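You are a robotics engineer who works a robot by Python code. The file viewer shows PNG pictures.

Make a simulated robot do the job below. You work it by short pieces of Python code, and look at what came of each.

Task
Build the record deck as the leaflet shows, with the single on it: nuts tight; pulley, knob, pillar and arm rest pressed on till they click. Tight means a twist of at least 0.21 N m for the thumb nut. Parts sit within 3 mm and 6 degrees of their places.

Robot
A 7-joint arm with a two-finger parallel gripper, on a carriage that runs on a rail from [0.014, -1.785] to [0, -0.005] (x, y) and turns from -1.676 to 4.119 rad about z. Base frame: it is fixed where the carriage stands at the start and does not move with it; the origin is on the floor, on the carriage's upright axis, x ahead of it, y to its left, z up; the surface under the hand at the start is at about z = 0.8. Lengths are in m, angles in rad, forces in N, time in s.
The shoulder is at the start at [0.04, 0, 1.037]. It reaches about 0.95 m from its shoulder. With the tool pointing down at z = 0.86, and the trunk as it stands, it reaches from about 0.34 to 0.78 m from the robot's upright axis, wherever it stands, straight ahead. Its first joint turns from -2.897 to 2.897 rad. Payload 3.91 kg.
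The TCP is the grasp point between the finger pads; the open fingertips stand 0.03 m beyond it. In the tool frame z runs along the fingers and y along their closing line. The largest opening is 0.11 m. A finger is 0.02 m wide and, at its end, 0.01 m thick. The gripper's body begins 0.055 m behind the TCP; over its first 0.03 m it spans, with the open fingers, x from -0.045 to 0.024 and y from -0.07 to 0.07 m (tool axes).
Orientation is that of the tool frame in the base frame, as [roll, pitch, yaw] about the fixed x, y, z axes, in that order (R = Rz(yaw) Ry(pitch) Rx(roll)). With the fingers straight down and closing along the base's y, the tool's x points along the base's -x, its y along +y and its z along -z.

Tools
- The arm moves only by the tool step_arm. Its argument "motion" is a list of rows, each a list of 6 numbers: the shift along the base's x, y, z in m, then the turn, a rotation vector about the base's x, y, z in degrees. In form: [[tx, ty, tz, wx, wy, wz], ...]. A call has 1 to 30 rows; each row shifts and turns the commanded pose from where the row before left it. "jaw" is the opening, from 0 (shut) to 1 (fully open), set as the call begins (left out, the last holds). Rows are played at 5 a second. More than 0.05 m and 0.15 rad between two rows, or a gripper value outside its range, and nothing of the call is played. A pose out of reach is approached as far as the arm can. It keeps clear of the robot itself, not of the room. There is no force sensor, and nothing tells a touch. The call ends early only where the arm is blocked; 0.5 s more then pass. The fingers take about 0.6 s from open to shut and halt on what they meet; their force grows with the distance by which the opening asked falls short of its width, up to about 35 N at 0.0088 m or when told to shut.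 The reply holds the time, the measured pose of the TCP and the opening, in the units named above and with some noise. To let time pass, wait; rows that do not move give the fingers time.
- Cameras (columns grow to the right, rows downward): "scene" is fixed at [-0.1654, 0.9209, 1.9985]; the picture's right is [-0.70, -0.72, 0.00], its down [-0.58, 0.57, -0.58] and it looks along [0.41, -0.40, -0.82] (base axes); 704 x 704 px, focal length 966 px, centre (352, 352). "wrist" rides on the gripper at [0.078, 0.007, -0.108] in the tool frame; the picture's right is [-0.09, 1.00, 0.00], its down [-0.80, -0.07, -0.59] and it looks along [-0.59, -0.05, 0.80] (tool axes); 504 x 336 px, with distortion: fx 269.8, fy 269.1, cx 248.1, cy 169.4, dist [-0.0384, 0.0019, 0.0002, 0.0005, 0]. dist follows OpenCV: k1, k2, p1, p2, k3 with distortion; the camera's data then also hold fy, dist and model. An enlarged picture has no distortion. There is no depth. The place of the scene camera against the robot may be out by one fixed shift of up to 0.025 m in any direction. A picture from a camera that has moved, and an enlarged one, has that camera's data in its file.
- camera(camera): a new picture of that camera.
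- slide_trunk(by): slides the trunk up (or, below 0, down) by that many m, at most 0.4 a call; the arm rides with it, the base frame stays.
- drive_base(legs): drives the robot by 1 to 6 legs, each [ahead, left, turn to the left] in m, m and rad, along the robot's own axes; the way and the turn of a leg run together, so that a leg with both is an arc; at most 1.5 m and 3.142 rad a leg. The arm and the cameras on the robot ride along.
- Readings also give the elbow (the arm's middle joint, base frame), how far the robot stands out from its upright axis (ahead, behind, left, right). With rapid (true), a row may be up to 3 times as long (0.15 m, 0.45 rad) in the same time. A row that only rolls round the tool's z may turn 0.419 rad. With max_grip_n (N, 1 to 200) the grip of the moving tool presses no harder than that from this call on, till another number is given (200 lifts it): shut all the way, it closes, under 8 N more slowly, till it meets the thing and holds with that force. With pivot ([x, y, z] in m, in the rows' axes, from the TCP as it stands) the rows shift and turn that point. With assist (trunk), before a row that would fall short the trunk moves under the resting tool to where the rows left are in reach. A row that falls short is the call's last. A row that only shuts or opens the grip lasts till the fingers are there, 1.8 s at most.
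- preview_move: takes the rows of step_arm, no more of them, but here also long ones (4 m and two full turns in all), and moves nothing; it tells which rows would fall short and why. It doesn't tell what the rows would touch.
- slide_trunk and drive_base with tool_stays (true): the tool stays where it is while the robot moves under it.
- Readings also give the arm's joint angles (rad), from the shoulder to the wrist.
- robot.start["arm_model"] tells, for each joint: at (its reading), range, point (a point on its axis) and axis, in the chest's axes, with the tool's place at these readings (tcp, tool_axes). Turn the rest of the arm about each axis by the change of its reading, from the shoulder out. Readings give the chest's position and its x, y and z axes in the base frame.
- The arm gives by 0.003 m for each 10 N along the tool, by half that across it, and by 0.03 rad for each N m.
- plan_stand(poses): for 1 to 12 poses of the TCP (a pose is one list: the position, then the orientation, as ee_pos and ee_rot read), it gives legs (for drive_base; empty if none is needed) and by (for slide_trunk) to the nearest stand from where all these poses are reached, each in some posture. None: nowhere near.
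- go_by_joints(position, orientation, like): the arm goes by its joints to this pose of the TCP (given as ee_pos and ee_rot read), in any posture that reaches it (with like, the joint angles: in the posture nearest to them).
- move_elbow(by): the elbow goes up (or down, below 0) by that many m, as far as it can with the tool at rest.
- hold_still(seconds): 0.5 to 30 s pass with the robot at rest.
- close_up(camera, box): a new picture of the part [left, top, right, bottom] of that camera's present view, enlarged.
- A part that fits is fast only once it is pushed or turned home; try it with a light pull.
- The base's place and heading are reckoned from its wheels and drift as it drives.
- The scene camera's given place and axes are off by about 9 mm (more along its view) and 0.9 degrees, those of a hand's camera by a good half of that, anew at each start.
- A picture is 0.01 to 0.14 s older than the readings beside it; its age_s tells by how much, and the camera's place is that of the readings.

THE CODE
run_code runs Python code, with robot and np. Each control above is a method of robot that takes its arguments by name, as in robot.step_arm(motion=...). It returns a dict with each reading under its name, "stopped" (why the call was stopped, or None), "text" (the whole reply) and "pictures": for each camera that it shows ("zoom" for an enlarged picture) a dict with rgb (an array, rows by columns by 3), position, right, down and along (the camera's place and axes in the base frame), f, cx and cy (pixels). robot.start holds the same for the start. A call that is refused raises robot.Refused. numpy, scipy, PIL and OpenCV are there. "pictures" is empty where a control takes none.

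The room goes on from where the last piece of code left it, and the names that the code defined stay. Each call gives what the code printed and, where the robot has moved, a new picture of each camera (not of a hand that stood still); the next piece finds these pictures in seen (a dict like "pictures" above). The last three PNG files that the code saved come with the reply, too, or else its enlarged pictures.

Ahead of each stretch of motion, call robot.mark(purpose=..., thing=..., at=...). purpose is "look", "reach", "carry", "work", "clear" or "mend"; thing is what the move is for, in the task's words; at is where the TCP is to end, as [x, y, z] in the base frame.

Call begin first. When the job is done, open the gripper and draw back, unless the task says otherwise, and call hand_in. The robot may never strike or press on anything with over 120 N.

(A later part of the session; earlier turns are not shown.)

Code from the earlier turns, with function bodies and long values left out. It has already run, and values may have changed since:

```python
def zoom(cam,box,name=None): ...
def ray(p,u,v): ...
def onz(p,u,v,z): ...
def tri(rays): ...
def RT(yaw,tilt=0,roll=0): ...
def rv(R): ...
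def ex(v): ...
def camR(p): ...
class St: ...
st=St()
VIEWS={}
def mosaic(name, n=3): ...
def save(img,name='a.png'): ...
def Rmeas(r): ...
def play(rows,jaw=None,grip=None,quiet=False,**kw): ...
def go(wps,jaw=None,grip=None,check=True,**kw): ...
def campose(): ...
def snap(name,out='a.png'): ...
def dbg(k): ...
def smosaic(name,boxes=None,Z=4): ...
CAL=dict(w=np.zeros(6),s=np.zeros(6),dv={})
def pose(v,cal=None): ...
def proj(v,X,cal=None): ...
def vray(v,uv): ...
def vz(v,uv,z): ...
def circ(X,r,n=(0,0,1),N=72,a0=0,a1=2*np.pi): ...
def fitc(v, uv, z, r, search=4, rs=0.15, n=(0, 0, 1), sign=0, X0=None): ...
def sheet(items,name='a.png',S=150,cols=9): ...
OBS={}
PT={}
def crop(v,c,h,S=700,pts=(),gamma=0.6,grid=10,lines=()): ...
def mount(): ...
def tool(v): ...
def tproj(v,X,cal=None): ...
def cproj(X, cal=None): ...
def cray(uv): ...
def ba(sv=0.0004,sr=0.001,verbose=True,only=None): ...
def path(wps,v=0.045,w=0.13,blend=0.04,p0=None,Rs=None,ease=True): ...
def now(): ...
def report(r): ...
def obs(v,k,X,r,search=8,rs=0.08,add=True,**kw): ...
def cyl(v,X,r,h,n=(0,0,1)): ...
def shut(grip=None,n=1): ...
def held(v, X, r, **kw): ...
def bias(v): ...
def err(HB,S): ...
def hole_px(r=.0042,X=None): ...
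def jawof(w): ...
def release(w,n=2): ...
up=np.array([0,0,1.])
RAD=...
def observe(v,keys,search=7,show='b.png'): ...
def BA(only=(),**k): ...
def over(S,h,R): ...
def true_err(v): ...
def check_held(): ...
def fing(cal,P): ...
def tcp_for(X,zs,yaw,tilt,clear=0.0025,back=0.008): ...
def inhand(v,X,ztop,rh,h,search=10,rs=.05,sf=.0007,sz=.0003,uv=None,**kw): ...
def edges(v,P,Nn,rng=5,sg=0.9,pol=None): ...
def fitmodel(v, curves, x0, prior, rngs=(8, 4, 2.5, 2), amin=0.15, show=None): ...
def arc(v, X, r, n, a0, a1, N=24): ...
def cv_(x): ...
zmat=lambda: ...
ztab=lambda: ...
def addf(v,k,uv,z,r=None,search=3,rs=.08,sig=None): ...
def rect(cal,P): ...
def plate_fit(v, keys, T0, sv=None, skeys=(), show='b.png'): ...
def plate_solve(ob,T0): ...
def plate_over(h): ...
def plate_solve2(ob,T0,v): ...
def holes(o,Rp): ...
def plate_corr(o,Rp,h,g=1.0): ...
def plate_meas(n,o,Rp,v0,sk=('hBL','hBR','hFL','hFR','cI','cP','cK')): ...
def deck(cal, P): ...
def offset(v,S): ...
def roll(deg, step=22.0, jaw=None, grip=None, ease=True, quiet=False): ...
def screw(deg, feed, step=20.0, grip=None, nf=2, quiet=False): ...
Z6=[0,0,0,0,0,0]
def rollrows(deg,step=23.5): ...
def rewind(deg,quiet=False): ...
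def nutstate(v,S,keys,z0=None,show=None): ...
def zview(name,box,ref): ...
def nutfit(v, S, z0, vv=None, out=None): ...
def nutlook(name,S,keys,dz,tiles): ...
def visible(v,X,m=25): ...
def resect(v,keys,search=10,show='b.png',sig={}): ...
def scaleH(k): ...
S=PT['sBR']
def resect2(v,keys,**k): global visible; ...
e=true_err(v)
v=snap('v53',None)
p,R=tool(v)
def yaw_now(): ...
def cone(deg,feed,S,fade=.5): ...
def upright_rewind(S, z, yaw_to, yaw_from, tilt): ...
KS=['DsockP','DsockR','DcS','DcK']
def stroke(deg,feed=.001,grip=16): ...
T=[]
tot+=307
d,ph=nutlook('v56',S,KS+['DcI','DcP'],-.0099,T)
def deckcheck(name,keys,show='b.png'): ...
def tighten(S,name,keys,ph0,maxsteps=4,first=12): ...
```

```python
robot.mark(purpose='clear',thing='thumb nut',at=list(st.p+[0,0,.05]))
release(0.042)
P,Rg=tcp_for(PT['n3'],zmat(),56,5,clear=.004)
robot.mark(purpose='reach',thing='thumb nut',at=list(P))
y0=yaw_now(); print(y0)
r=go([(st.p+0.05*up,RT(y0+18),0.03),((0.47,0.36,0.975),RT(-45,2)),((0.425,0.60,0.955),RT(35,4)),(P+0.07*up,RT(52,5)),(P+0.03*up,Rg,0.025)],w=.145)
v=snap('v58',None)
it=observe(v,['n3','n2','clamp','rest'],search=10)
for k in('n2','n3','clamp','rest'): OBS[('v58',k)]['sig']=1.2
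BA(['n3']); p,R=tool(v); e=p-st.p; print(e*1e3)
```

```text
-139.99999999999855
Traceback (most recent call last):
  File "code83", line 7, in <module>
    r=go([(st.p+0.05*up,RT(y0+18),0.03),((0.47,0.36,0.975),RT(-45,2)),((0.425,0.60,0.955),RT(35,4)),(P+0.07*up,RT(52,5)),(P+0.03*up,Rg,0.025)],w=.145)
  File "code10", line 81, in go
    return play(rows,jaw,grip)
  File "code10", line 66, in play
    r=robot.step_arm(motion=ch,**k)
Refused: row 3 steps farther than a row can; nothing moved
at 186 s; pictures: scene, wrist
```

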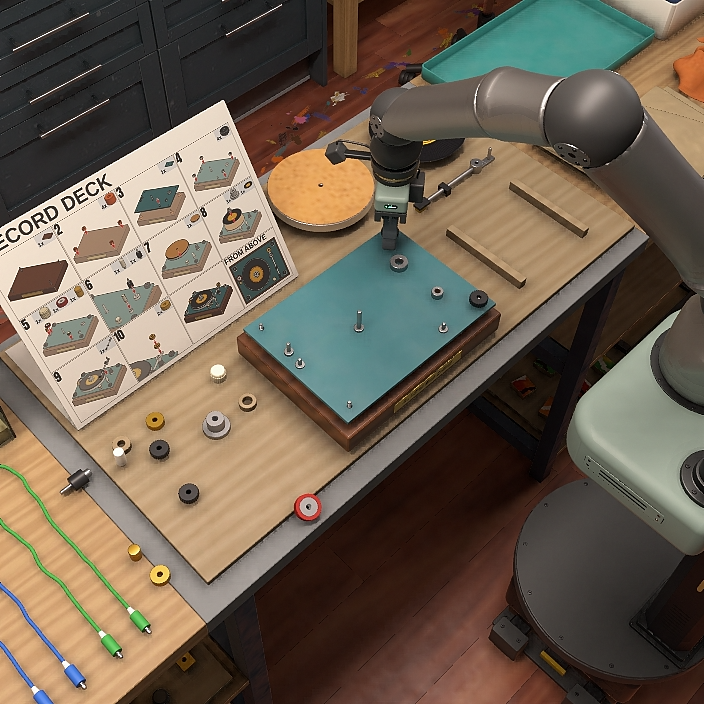

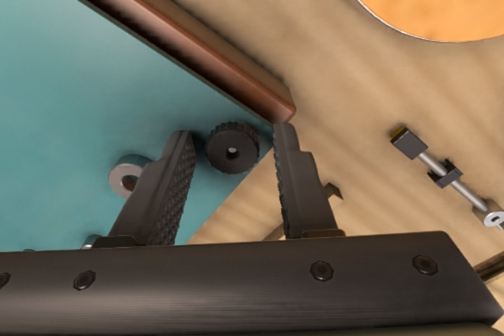

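```python
def path(wps,v=0.045,w=0.14,blend=0.04,p0=None,Rs=None,ease=True):
    P=[st.p if p0 is None else p0]+[np.array(a[0],float) for a in wps]; RR=[st.R if Rs is None else Rs]+[a[1] for a in wps]
    vs=[(a[2] if len(a)>2 else v) for a in wps]
    T=[max(np.linalg.norm(P[i+1]-P[i])/vs[i],np.linalg.norm(rv(RR[i+1]@RR[i].T))/w,1e-6) for i in range(len(wps))]
    cum=np.r_[0,np.cumsum(T)]
    def seg(s): return min(max(np.searchsorted(cum,s,side='right')-1,0),len(T)-1)
    def lin(s):
        s=min(max(s,0),cum[-1]); i=seg(s); a=(s-cum[i])/T[i]
        return P[i]+a*(P[i+1]-P[i]),ex(a*rv(RR[i+1]@RR[i].T))@RR[i]
    def at(s):
        for i in range(1,len(P)-1):
            l0=np.linalg.norm(P[i]-P[i-1]); l1=np.linalg.norm(P[i+1]-P[i])
            b0=T[i-1]*min(0.45,blend/max(l0,1e-6)); b1=T[i]*min(0.45,blend/max(l1,1e-6))
            if cum[i]-b0<s<cum[i]+b1:
                a=(s-cum[i]+b0)/b0*0.5 if s<cum[i] else 0.5+0.5*(s-cum[i])/b1
                pa,Ra=lin(cum[i]-b0*(1-a)); pb,Rb=lin(cum[i]+b1*a)
                return pa+a*(pb-pa),ex(a*rv(Rb@Ra.T))@Ra
        return lin(s)
    sd=np.linspace(0,cum[-1],max(20,int(cum[-1]*12))); D=[at(s) for s in sd]
    dt=[max(np.linalg.norm(D[i+1][0]-D[i][0])/vs[seg((sd[i]+sd[i+1])/2)],np.linalg.norm(rv(D[i+1][1]@D[i][1].T))/w,1e-9) for i in range(len(D)-1)]
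    tt=np.r_[0,np.cumsum(dt)]; tot=tt[-1]
    if ease and tot>1.5:
        n=max(3,int(np.ceil(tot+1.7))); wts=np.ones(n); wts[0]=0.55; wts[-2]=0.55; wts[-1]=0.2
    else:
        n=max(1,int(np.ceil(tot-1e-6))); wts=np.ones(n)
    ss=np.interp(np.cumsum(wts)/wts.sum()*tot,tt,sd)
    out=[at(s) for s in ss]; out[-1]=(P[-1],RR[-1])
    rows=[]; pp,Rp=P[0],RR[0]
    for p,R in out:
        rows.append([float(x) for x in np.r_[p-pp,np.degrees(rv(R@Rp.T))]]); pp,Rp=p,R
    return rows
wps=[(st.p+0.05*up,RT(y0+14),0.03),((0.47,0.36,0.975),RT(-45,2)),((0.425,0.60,0.955),RT(35,4)),(P+0.07*up,RT(53,5)),(P+0.03*up,Rg,0.025)]
print(len(path(wps,w=.145)))
r=go(wps,w=.145)
v=snap('v58',None)
it=observe(v,['n3','n2','clamp','rest'],search=10)
for k in('n2','n3','clamp','rest'): OBS[('v58',k)]['sig']=1.2
BA(['n3']); p,R=tool(v); e=p-st.p; print(e*1e3)
```

```text
27
t 191.5 cmd [0.4178 0.643  0.8756] cam-cmd [ 0.8  0.3 -0.2] ee-cmd [ 0.7 -0.   0.4] rot [-0.7  4.6  2.7] gap 0.0422 q [-1.033, 1.227, 0.021, 0.586, -0.023, 1.244, 0.066] chest 1.0373
cost 55.76605734130389 n 294
w [ 8.0501 -3.187  11.308   4.9032  0.4322 -5.3335] sd [0.1913 0.5663 0.6355 1.0236 0.8144 0.7224]
s [ -1.6723   4.8653   3.6181  13.5847   7.2729 -12.3313]
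v2 bad [('sBL', 2.2)]
v18 bad [('n3', 2.0)]
v58 bad [('rest', 7.5)]
n3 [0.4188 0.6445 0.828 ] sd [0.3 0.4 0.9] r [3.34 3.44 3.24 3.34 3.31 3.6  3.29 3.37]
[0.8818 0.0013 0.2754]
at 191 s; pictures: scene, wrist, b.png
```

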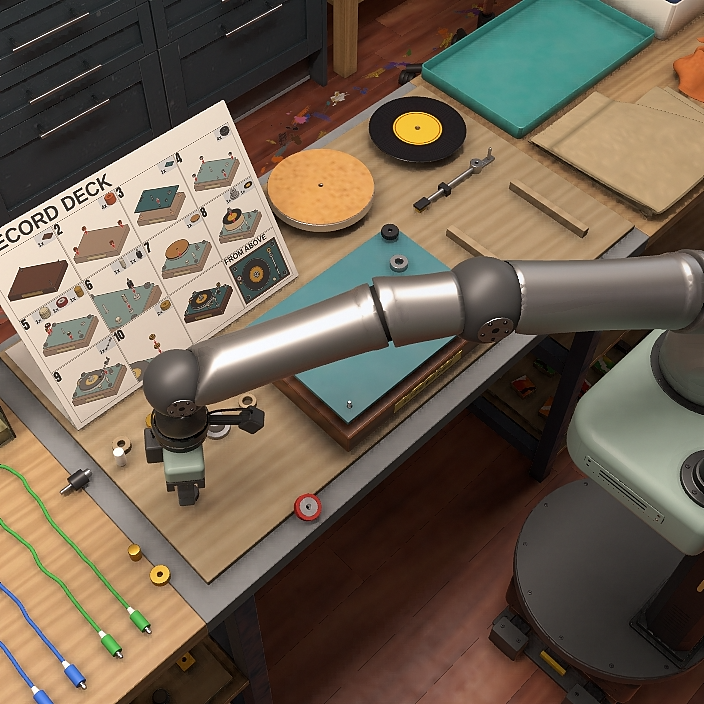

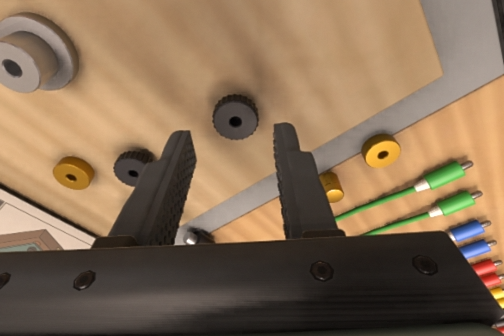

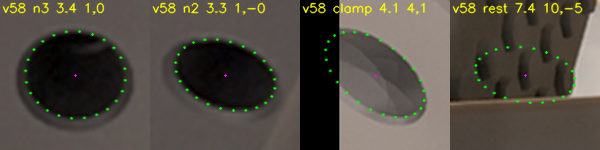

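```python
OBS.pop(('v58','rest')); OBS.pop(('v58','clamp'))
r=go([(P-0.5*e,Rg)],v=0.012)
r=shut(16)
v=snap('v59',None)
it=resect(v,['n2','cw1','cw2','pulley','clamp'],show=None,sig=dict(n2=1.5,cw2=1.5,cw1=1.5,clamp=1.5))
it.append(inhand(v,PT['n3'],zmat()+.015,.0125,.015,rs=.02)); sheet(it,'b.png')
assert .0255<r['finger_gap']<.0285
S=PT['sFL']; Rt=RT(120,5)
robot.mark(purpose='carry',thing='thumb nut',at=list(over(S,-.006,Rt)))
r=go([(st.p+0.07*up,RT(62,5),0.03),((0.385,0.53,0.965),RT(90,5)),(over(S,.04,Rt)+[.003,.012,0],Rt),(over(S,.014,Rt),Rt,0.02)],w=.14)
v=snap('v60')
```

```text
t 192.8 cmd [0.4174 0.643  0.8455] cam-cmd [-1.   0.2  0.5] ee-cmd [-1.   0.4  0.6] rot [-1.   3.8  0.8] gap 0.0422 q [-1.035, 1.251, 0.023, 0.62, -0.024, 1.185, 0.07] chest 1.0373
t 194.1 cmd [0.4174 0.643  0.8455] cam-cmd [-1.2 -0.1  0.5] ee-cmd [-0.9 -0.9  0.1] rot [3.4 1.6 2.9] gap 0.0267 q [-1.035, 1.243, 0.021, 0.639, -0.024, 1.169, 0.072] chest 1.0373
resect ['n2', 'cw1', 'cw2', 'pulley'] [ 0.41 -0.37 -0.01 -0.27 -0.44 -0.08] res [-0.3 -0.1  0.   0.2 -0.8 -0.9  0.3  0.3]
held [711.2254 460.0489] r 12.97 moved mm [-0.8  0.5  0.6] H [-0.0013  0.0001  0.0176] n [-0.0891  0.0027 -0.996 ]
t 197.0 cmd [0.3459 0.414  0.9377] cam-cmd [-0.3 -0.5  0.3] ee-cmd [-1.4  0.4 -1.2] rot [ 4.1 -1.   1.2] gap 0.0267 q [-0.668, 0.511, 0.304, 1.81, -0.091, 0.806, -1.103] chest 1.0377
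at 197 s; pictures: scene, wrist, b.png, a.png
```

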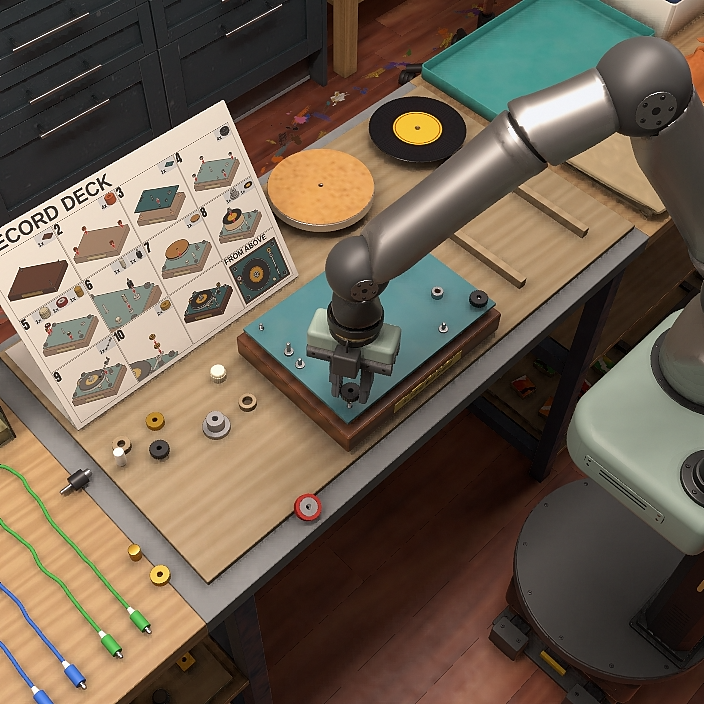

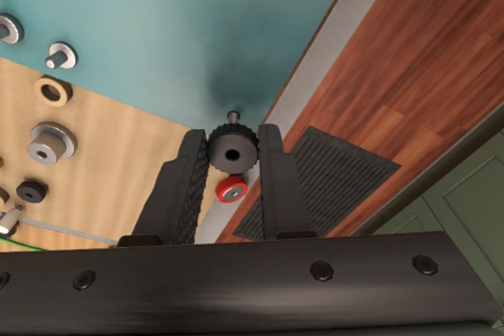

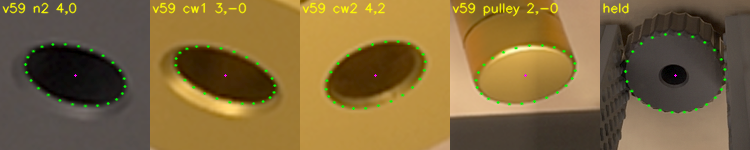

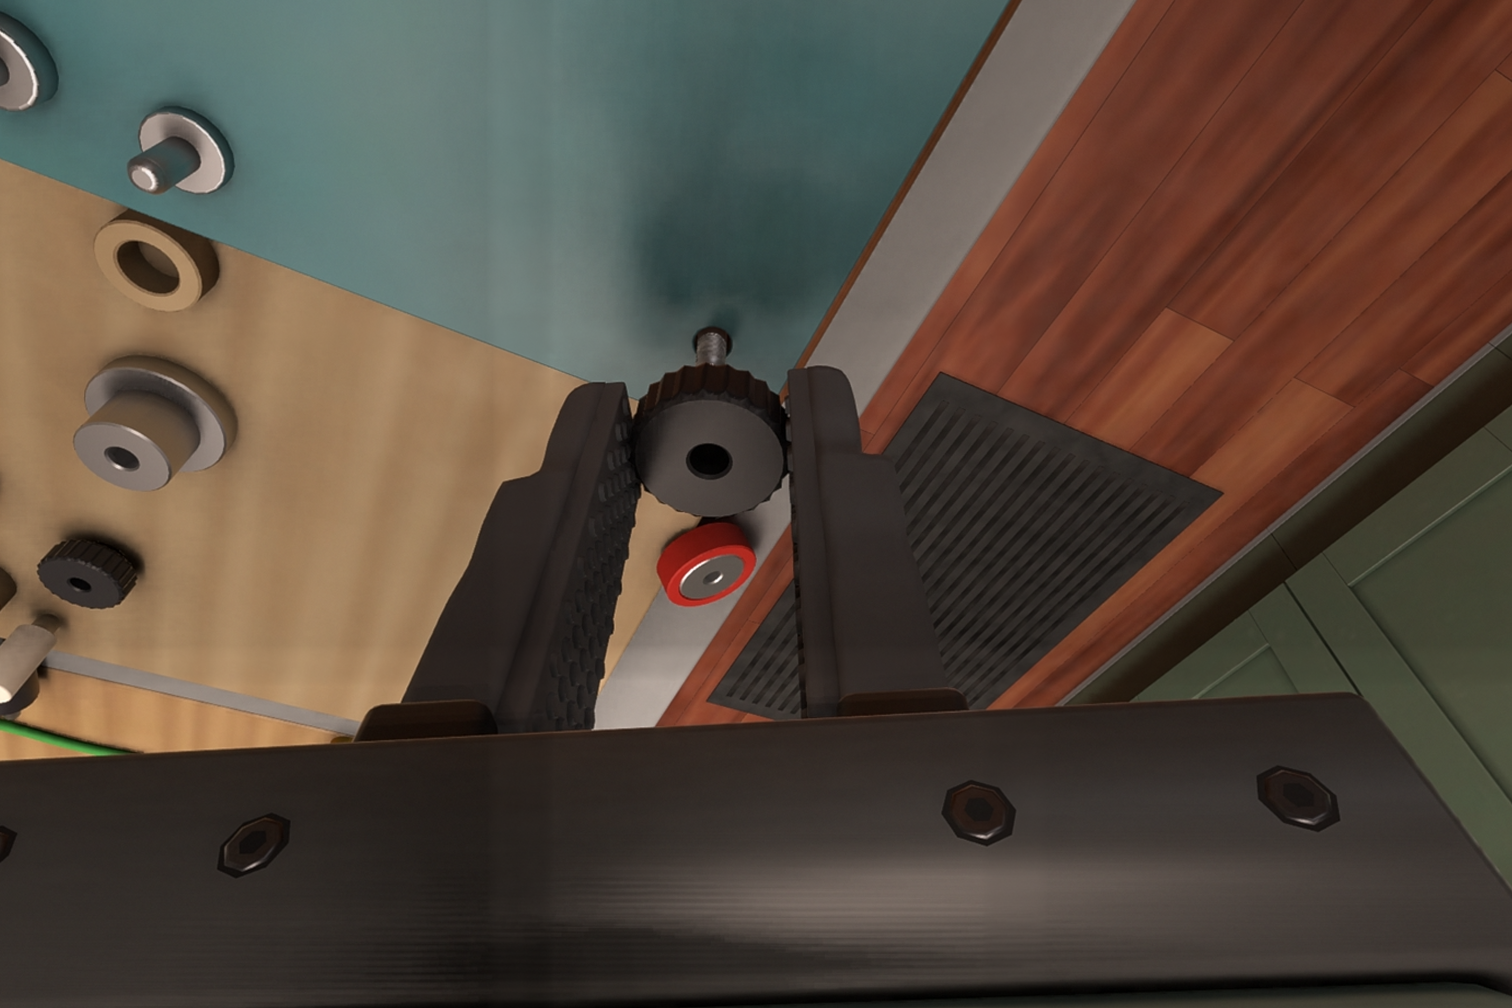

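```python
def refine_held(v,r,search=5,rs=.0):
    p,R=tool(v); f=fitc(v,None,None,r,X0=p+R@st.H,n=R@st.n,search=search,rs=rs); o,d=cray(f['uv'])
    Hn=o+d*((st.H-o)@st.n)/(d@st.n); print('held px',f['uv'],'dH',np.round((Hn-st.H)*1e3,2)); st.HB=st.HB+Hn-st.H; st.H=Hn; st.huv=f['uv']; return ('held',f)
it=observe(v,['DcP','DpinP','ringP','clamp'],search=10,show=None); OBS[('v60','clamp')]['sig']=1.5
for vn in('v51','v53'): it+=observe(VIEWS[vn],['DsockP'],show=None)
it+=observe(VIEWS['v56'],['DsockP','DsockR'],show=None)
for vn in('v31','v35','v37','v48'): it+=observe(VIEWS[vn],['DsockR','DcK'],show=None)
BA(['DsockP','DsockR','DcK','DcP','sFL'])
it.append(refine_held(v,.01253))
z=smosaic('sz',[(270,320)]); p,R=tool(v); f=fitc(z,None,None,.0039,X0=p+R@st.H,search=4,rs=.03); it.append(('scene',f))
print('tri - model',(tri([vray(z,f['uv']),vray(v,st.huv)])[0]-(p+R@st.H))*1e3)
sheet(it,'b.png'); e=true_err(v); print(CAL['dv']['v56']*1e3)
```

```text
cost 82.11806431790154 n 322
w [ 7.7836 -2.983  11.2614  5.8111  0.5569 -4.7007] sd [0.1682 0.5616 0.631  0.9978 0.7552 0.687 ]
s [ -2.1474   2.9537   3.137   12.4707   7.6661 -12.4556]
v2 bad [('sBL', 2.5)]
v56 bad [('DsockP', 1.9), ('DsockR', 3.7)]
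DcK [0.3462 0.2256 0.8844] sd [0.2 0.2 0.8] r [6.54 6.93 6.55 6.55 6.57 6.59]
DcP [0.4417 0.4192 0.8844] sd [0.2 0.2 0.9] r [6.59 6.59 6.62]
DsockP [0.4766 0.1855 0.8909] sd [0.3 0.2 0.8] r [13.72 13.72 14.17 14.01 13.24]
DsockR [0.3959 0.1856 0.8927] sd [0.2 0.2 0.8] r [8.33 8.34 7.46 8.34 8.35 8.41 8.98]
sFL [0.3447 0.4162 0.8917] sd [0.2 0.2 0.8] r [2.03 1.96 1.98 1.97 2.01 1.99 1.96]
held px [709.0256 461.5148] dH [-0.34 -0.67  0.03]
tri - model [ 0.1887 -0.8259  1.0143]
true-cmd mm [-1.23 -0.7  -0.47]
[-2.1034 -0.3346 -0.7734 -0.1193 -1.1425 -1.1619]
at 197 s; pictures: b.png
```

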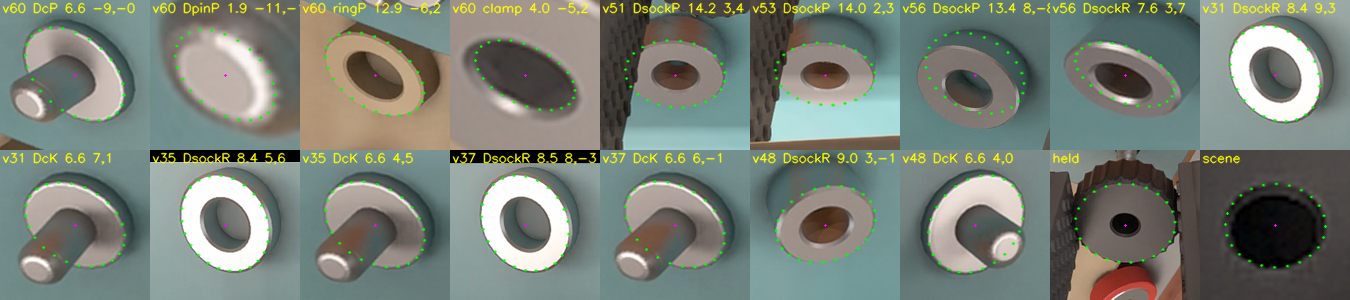

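```python
OBS.pop(('v56','DsockP')); OBS.pop(('v56','DsockR')); OBS[('v48','DsockR')]['sig']=1.5
BA(['DsockP','DsockR','DcK','DcP','sFL']); refine_held(v,.01253)
def scene_nut(v,box,r=.0039,show=None):
    z=smosaic('sz',[box]); p,R=tool(v); X=p+R@st.H; f=fitc(z,None,None,r,X0=X,search=4,rs=.03,n=R@st.n)
    Y,er=tri([vray(z,f['uv']),vray(v,st.huv)]); print('tri - model',np.round((Y-X)*1e3,2),'miss',round(er[0]*2e3,2)); return Y-X,('scene',f)
dd,_=scene_nut(v,(270,320)); e=true_err(v)
r=go([(over(S,.0015,Rt)-0.8*e-0.5*dd,Rt)],v=.005)
v=snap('v61',None); it=resect(v,['DcP','DpinP','ringP','DcI','clamp'],show=None,sig=dict(clamp=1.5)); d=offset(v,S); dd,t=scene_nut(v,(270,320)); sheet(it+[t],'b.png')
```

```text
cost 51.73272647465306 n 318
w [ 7.912  -3.1572 11.2103  5.302   0.2861 -4.98  ] sd [0.1683 0.5598 0.627  0.9999 0.7586 0.6909]
s [ -1.9698   4.2963   3.5667  13.321    7.5901 -12.062 ]
v2 bad [('sBL', 2.3)]
DcK [0.3461 0.2258 0.8841] sd [0.2 0.2 0.8] r [6.56 6.93 6.57 6.57 6.59 6.57]
DcP [0.4416 0.4192 0.8842] sd [0.2 0.2 0.8] r [6.59 6.59 6.63]
DsockP [0.476  0.1853 0.8913] sd [0.3 0.2 0.8] r [13.71 13.71 14.17 14.03]
DsockR [0.3959 0.1858 0.892 ] sd [0.2 0.2 0.8] r [8.37 8.34 8.39 8.4  8.46 8.98]
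sFL [0.3445 0.4162 0.8915] sd [0.2 0.2 0.8] r [2.03 1.95 1.98 1.98 2.01 2.   1.96]
held px [709.0696 461.5383] dH [ 0.12  0.11 -0.01]
tri - model [ 0.17 -0.67  0.83] miss 0.16
true-cmd mm [-1.35 -0.66 -0.5 ]
t 198.4 cmd [0.3465 0.4144 0.9252] cam-cmd [-1.5 -0.1  0.2] ee-cmd [-1.2  1.6 -0. ] rot [ 3.  -0.5  1.6] gap 0.0266 q [-0.672, 0.534, 0.298, 1.812, -0.099, 0.78, -1.098] chest 1.0377
resect ['DcP', 'DpinP', 'ringP', 'clamp'] [ 0.18  0.02 -0.13 -0.32 -0.42 -0.88] res [-0.1  0.2  0.3  0.2 -0.3 -0.6 -0.5 -0.4]
part - target mm [-0.19  0.86  1.51]
tri - model [ 0.19 -0.34  0.51] miss 0.14
at 198 s; pictures: scene, wrist, b.png
```

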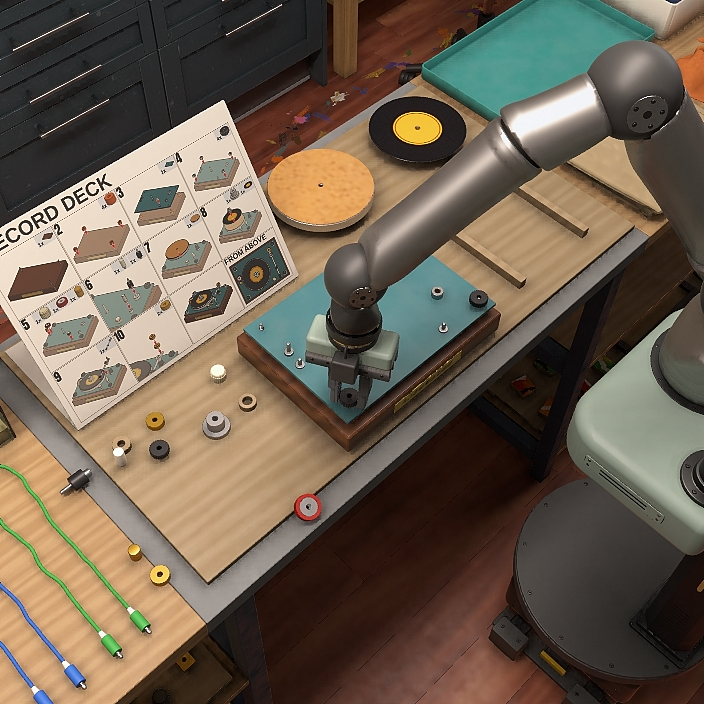

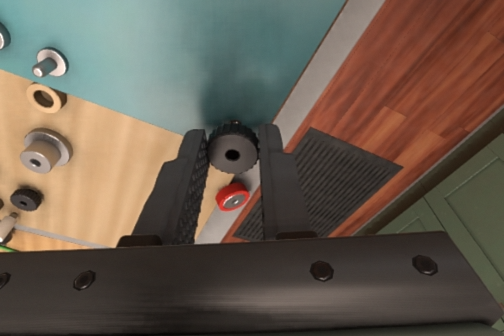

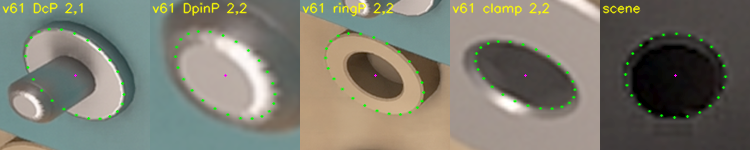

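```python
robot.mark(purpose='work',thing='thumb nut',at=[S[0],S[1],.912])
r=go([(st.p+[0,-.0005,-.0082],Rt)],v=.0025)
v=snap('v62',None); it=resect(v,['DcP','DpinP','ringP','DcI','clamp'],show=None,sig=dict(clamp=1.5)); d=offset(v,S); dd,t=scene_nut(v,(270,320))
p,R=tool(v); f=fitc(v,None,None,.01253,X0=p+R@st.H,n=R@st.n,search=6,rs=0); print('slip px',f['uv']-st.huv)
assert d[2]<-.0045 and np.linalg.norm(f['uv']-st.huv)<5
T=[]
r=cone(155,.001,S); tot=155
r=upright_rewind(S,S[2]+.0243,222,-35,5)
KS=['DcP','DpinP','ringP','DcI','DpinI','DcS','DcK']
nutlook('v63',S,KS,-.0065,T)
save(np.hstack(T),'a.png')
```

```text
t 199.6 cmd [0.3465 0.4139 0.917 ] cam-cmd [-2.  -0.6 -0. ] ee-cmd [-1.5 -0.3 -1.1] rot [3.5 0.5 0.9] gap 0.0268 q [-0.67, 0.545, 0.298, 1.82, -0.101, 0.763, -1.1] chest 1.0377
resect ['DcP', 'DpinP', 'ringP', 'clamp'] [ 0.66  0.63  0.54  0.04 -0.8  -0.61] res [-0.2  0.2  0.2  0.3 -0.4 -1.1 -0.   0.1]
part - target mm [-0.16  0.51 -6.22]
tri - model [ 0.41 -0.84  1.21] miss 0.21
slip px [ 0.3557 -0.291 ]
t 204.0 cmd [0.3428 0.4187 0.916 ] cam-cmd [ 0.1 -1.2  1.6] ee-cmd [-2.4 -0.3  1.4] rot [-0.7 -4.6 -2.4] gap 0.0264 q [-1.34, 0.593, -0.473, 1.787, 0.229, 0.824, 1.396] chest 1.0376
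t 207.5 cmd [0.3445 0.4163 0.9157] cam-cmd [-0.7  0.6 -0.2] ee-cmd [-2.4 -0.1  0.3] rot [-3.5 -2.2  2. ] gap 0.0368 q [-0.457, 0.637, 0.651, 1.791, -0.49, 0.881, -2.543] chest 1.0374
resect ['DcS'] [-0.36 -0.59  0.54 -0.47  0.12 -0.22] res [0.1 0.3]
v63 bottom vs tip -6.27 side 0.65 phase 11.6 yaw err mrad 1.8 hand-cmd z 0.3
at 208 s; pictures: scene, wrist, a.png
```

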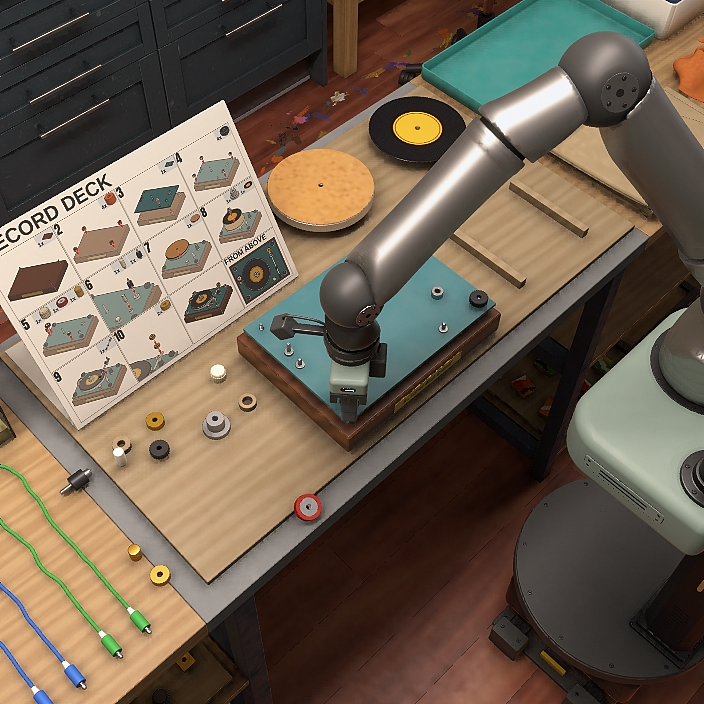

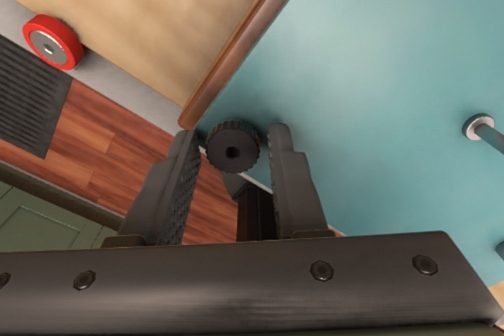

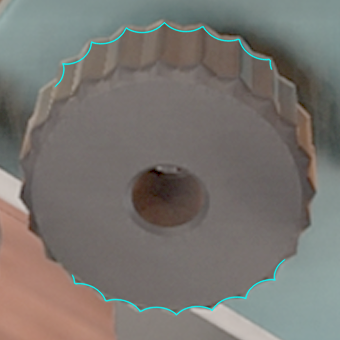

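```python
T=[]
for i in range(3):
    r=stroke(335); tot+=335
    r=rewind(335)
    nutlook('v64%d'%i,S,KS,-.006-tot/360e3,T)
r=stroke(302); tot+=302
d,ph=nutlook('v65',S,KS,-.0099,T)
save(np.hstack(T),'b.png'); print(tot)
lag=tighten(S,'v66',KS,ph,maxsteps=4)
```

```text
t 212.4 cmd [0.3445 0.4163 0.9147] cam-cmd [-0.2 -0.5 -0.7] ee-cmd [-0.9 -0.8 -0.7] rot [ 0.5 -3.5 -0.6] gap 0.0273 q [-1.489, 0.667, -0.738, 1.796, 0.557, 0.897, 2.471] chest 1.0379
t 216.5 cmd [0.3445 0.4163 0.9147] cam-cmd [-1.8 -2.8 -1.1] ee-cmd [-2.6 -1.3 -1.1] rot [-4.8 -1.7 -3. ] gap 0.0375 q [-0.464, 0.637, 0.641, 1.794, -0.485, 0.874, -2.543] chest 1.0384
resect ['DcS'] [ 0.38  1.97 -0.37  0.36 -0.13  0.22] res [-0.  -0.2]
v640 bottom vs tip -7.53 side 0.45 phase 6.6 yaw err mrad -2.8 hand-cmd z -1.5
t 221.3 cmd [0.3445 0.4163 0.9137] cam-cmd [ 0.3 -1.5 -1.8] ee-cmd [-0.9 -0.4 -1.8] rot [-1.9  0.9 -4.6] gap 0.0267 q [-1.492, 0.679, -0.749, 1.792, 0.572, 0.906, 2.463] chest 1.0367
t 225.2 cmd [0.3445 0.4163 0.9137] cam-cmd [-1.   0.3 -0.7] ee-cmd [-0.4  0.2 -0.5] rot [-4.3 -1.9  3.3] gap 0.0368 q [-0.469, 0.639, 0.634, 1.789, -0.482, 0.874, -2.552] chest 1.0377
resect ['DcS'] [ 0.39 -0.06  0.13 -0.1  -0.18  0.18] res [ 0.1 -0. ]
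v641 bottom vs tip -7.99 side 0.50 phase 15.0 yaw err mrad 3.5 hand-cmd z -0.6
t 230.0 cmd [0.3445 0.4163 0.9127] cam-cmd [ 0.  -0.8 -0.6] ee-cmd [-0.9 -0.3 -0.9] rot [ 1.4 -0.9 -2.9] gap 0.0264 q [-1.499, 0.681, -0.757, 1.794, 0.585, 0.901, 2.452] chest 1.0365
t 234.1 cmd [0.3445 0.4163 0.9127] cam-cmd [-1.4 -2.2 -1.2] ee-cmd [-1.6 -2.  -0.9] rot [-3.  -2.5  2.4] gap 0.0367 q [-0.457, 0.644, 0.649, 1.796, -0.497, 0.873, -2.538] chest 1.0367
resect ['DcS'] [ 0.23  0.67 -0.79  0.5  -0.06  0.17] res [-0.1 -0.2]
v642 bottom vs tip -8.96 side -0.67 phase 9.8 yaw err mrad 2.6 hand-cmd z -2.0
t 238.6 cmd [0.3445 0.4163 0.9117] cam-cmd [ 0.1 -2.1 -0.7] ee-cmd [-0.3 -1.   0. ] rot [-0.6 -1.5 -1.8] gap 0.0266 q [-1.403, 0.635, -0.618, 1.794, 0.468, 0.86, 1.962] chest 1.036
resect ['DcP', 'DpinP', 'DcI', 'DpinI'] [ 0.41  1.41 -0.42  0.43  0.17  0.26] res [ 0.7 -0.2  0.3  0.6 -0.6 -1.3 -0.3  0.1]
v65 bottom vs tip -10.03 side -0.14 phase 15.0 yaw err mrad -1.5 hand-cmd z -1.2
1462
t 239.6 cmd [0.3445 0.4163 0.9117] cam-cmd [ 0.3 -1.  -0.6] ee-cmd [-0.5 -0.6  0. ] rot [-0.3 -1.4 12.4] gap 0.0262 q [-1.433, 0.649, -0.66, 1.794, 0.503, 0.873, 2.133] chest 1.0367
resect ['DcP', 'DpinP', 'DcI'] [ 0.09  0.4  -0.62  0.41  0.28  0.22] res [ 0.9 -0.3 -0.   1.3 -0.7 -0.9]
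v660 bottom vs tip -9.77 side -0.14 phase 1.4 yaw err mrad 12.7 hand-cmd z -1.2
turned 12 lag mrad 13.3 slip 1.4
at 240 s; pictures: scene, wrist, b.png, a.png
```

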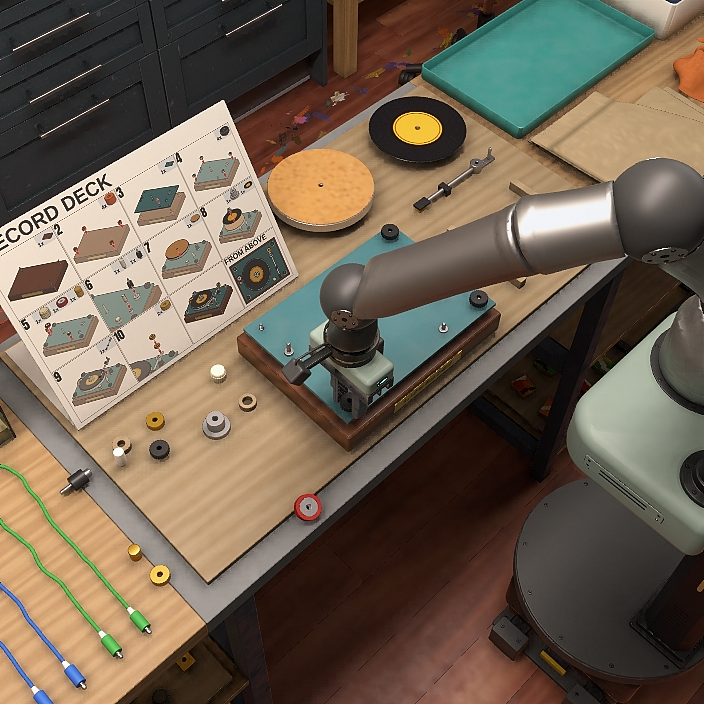

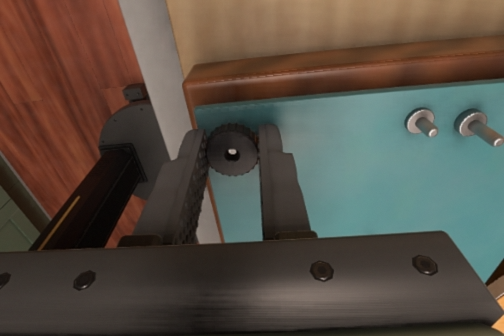

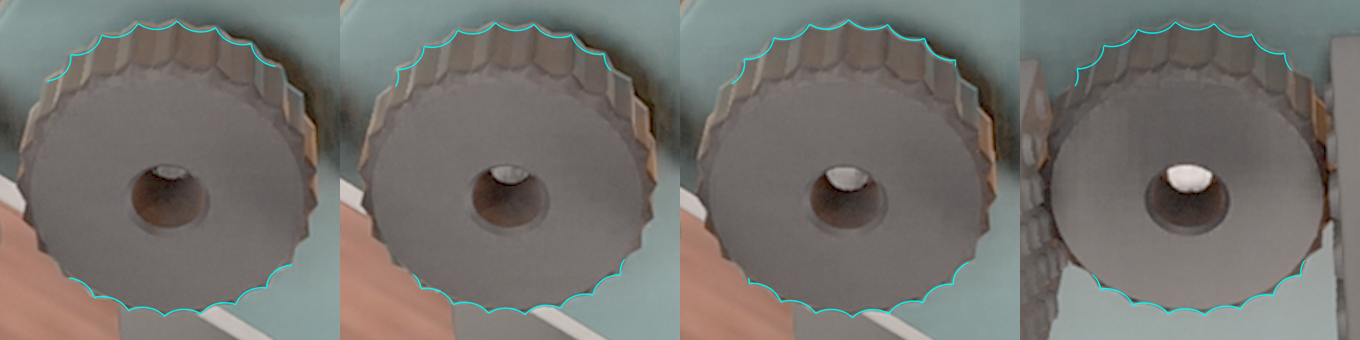

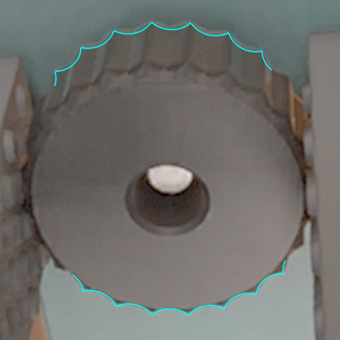

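```python
robot.mark(purpose='clear',thing='thumb nut',at=list(st.p+[0,0,.05]))
release(0.040)
P,Rg=tcp_for(PT['n2'],zmat(),54,14,clear=.003)
robot.mark(purpose='reach',thing='thumb nut',at=list(P))
y0=yaw_now(); print(y0)
wps=[(st.p+0.05*up,RT(y0+16),0.03),((0.41,0.51,0.965),RT(-15,3)),(P+0.085*up+[-.01,-.012,0],RT(45,12)),(P+0.03*up,Rg,0.025)]
r=go(wps,w=.145)
v=snap('v67')
it=resect(v,['n2','cw1','clamp','rest','ringR','pulley'],sig=dict(n2=1.2,cw1=1.5,clamp=1.5)); p,R=tool(v); e=p-st.p; print(e*1e3)
```

```text
-91.99999999999737
t 244.7 cmd [0.498  0.6274 0.8755] cam-cmd [ 0.4 -1.3 -2.1] ee-cmd [-0.4 -1.5 -0.6] rot [-2.9 -0.3 -3.6] gap 0.0404 q [-0.967, 1.22, -0.087, 0.621, 0.087, 1.059, -0.026] chest 1.0371
resect ['n2', 'cw1', 'rest', 'ringR', 'pulley'] [-0.3   0.75  1.4   0.57  0.19  0.41] res [-0.   0.1  0.1  0.5 -0.1 -0.6  0.   0.2  0.3  0.2]
[ 0.068  -0.4808 -0.631 ]
at 245 s; pictures: scene, wrist, a.png, b.png
```

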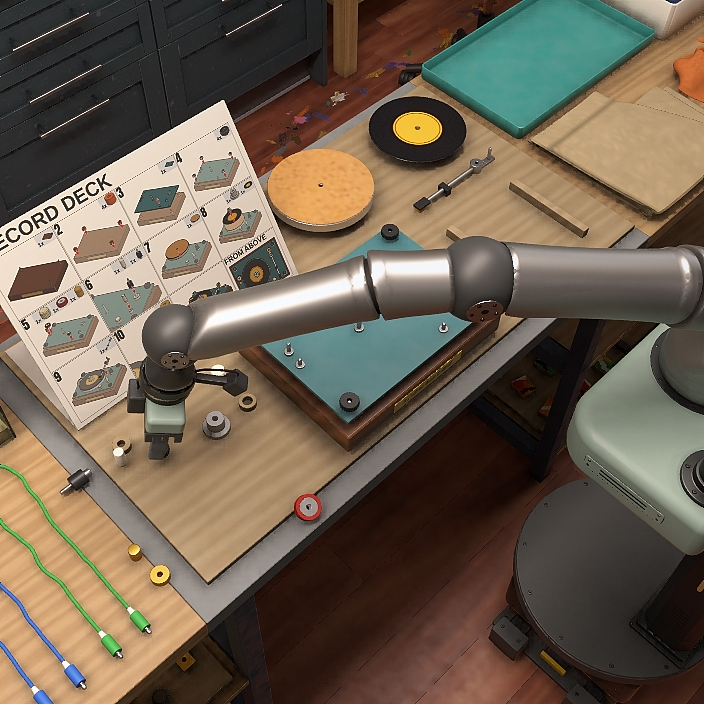

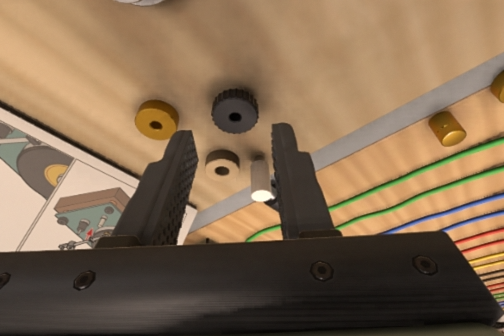

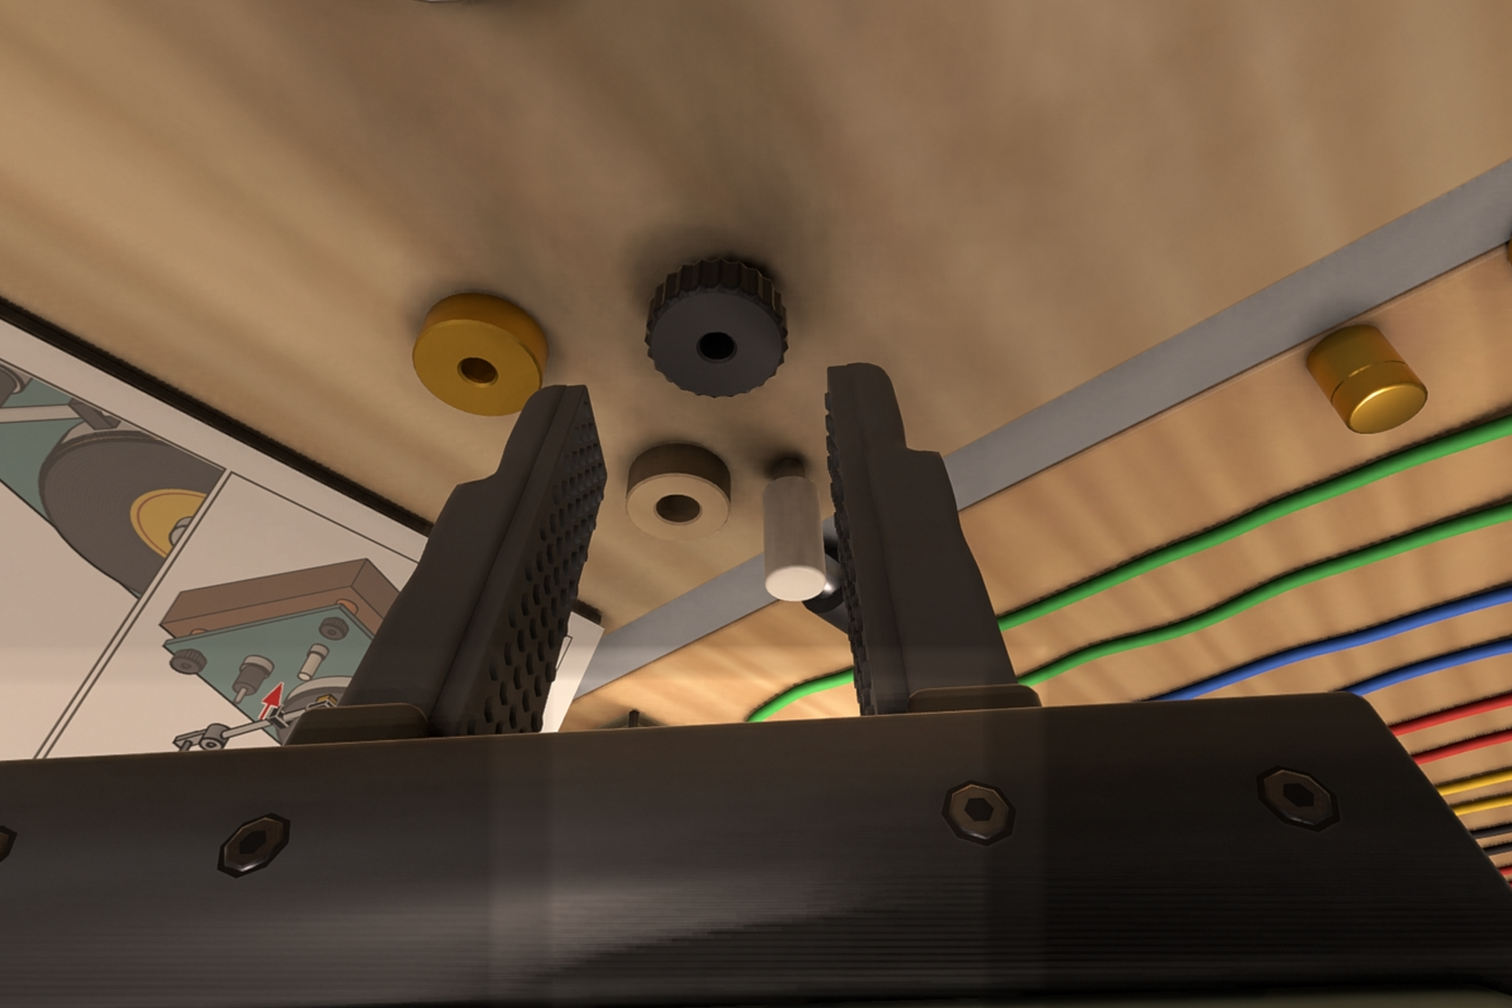

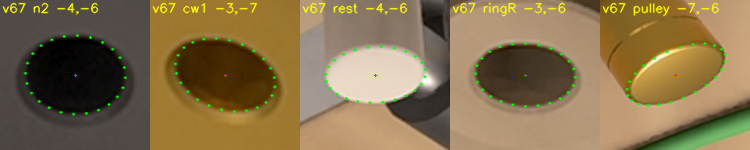

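```python
r=go([(P-0.5*e,Rg)],v=0.012)
r=shut(16)
v=snap('v68',None)
it=resect(v,['cw1','pulley','ringR','rest'],show=None,sig=dict(cw1=1.5))
it.append(inhand(v,PT['n2'],zmat()+.015,.01253,.015,rs=0))
assert .0255<r['finger_gap']<.0285
S=PT['sBL']; Rt=RT(105,14)
robot.mark(purpose='carry',thing='thumb nut',at=list(over(S,-.006,Rt)))
r=go([(st.p+0.07*up+[-.004,-.006,0],RT(58,14),0.03),((0.505,0.53,0.965),RT(80,14)),(over(S,.04,Rt)+[-.003,.012,0],Rt),(over(S,.014,Rt),Rt,0.02)],w=.14)
v=snap('v69')
KB=['knob','ringP','clamp','DcI','DpinI','DcP','DpinP','cw1','ringR']
it+=resect(v,KB,show=None,sig=dict(clamp=1.5,cw1=1.5,knob=1.2)); it.append(refine_held(v,.01253)); dd,t=scene_nut(v,(180,230)); sheet(it+[t],'b.png',cols=10); e=true_err(v)
```

```text
t 246.1 cmd [0.498  0.6277 0.8459] cam-cmd [-0.3 -0.9 -0.8] ee-cmd [-1.9 -2.1  0.7] rot [-0.2 -2.2 -4.6] gap 0.0404 q [-0.969, 1.243, -0.084, 0.656, 0.087, 1.0, -0.024] chest 1.0371
t 247.2 cmd [0.498  0.6277 0.8459] cam-cmd [-0.2 -0.9 -0.8] ee-cmd [-1.7 -2.   0.6] rot [-0.  -2.3 -4.8] gap 0.0272 q [-0.969, 1.243, -0.084, 0.656, 0.087, 1.0, -0.024] chest 1.0371
resect ['cw1', 'pulley', 'ringR'] [-1.45 -0.47  0.54  0.1   0.27  0.26] res [-0.2  0.4  0.3  0.1 -0.2 -0.3]
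held [710.6402 465.4876] r 12.53 moved mm [-0.1  0.5  0.5] H [-0.0026 -0.0004  0.018 ] n [-0.2432 -0.0016 -0.97  ]
t 250.0 cmd [0.5301 0.4093 0.9374] cam-cmd [-1.9 -0.4  0.2] ee-cmd [-2.3 -0.7  0.9] rot [ 1.5 -2.5 -6.9] gap 0.0272 q [-0.49, 0.764, 0.22, 1.353, 0.091, 0.942, -1.234] chest 1.0374
resect ['DcI', 'DpinI', 'DcP', 'DpinP'] [-0.61  0.69  0.62  0.37  0.15  0.12] res [ 0.3  0.6  0.3  0.6 -0.2 -0.3 -0.2 -0.6]
held px [710.5046 464.2977] dH [ 0.28  0.02 -0.07]
tri - model [-0.05 -0.02 -0.03] miss 0.11
true-cmd mm [-2.44  0.44  0.86]
at 250 s; pictures: scene, wrist, a.png, b.png
```

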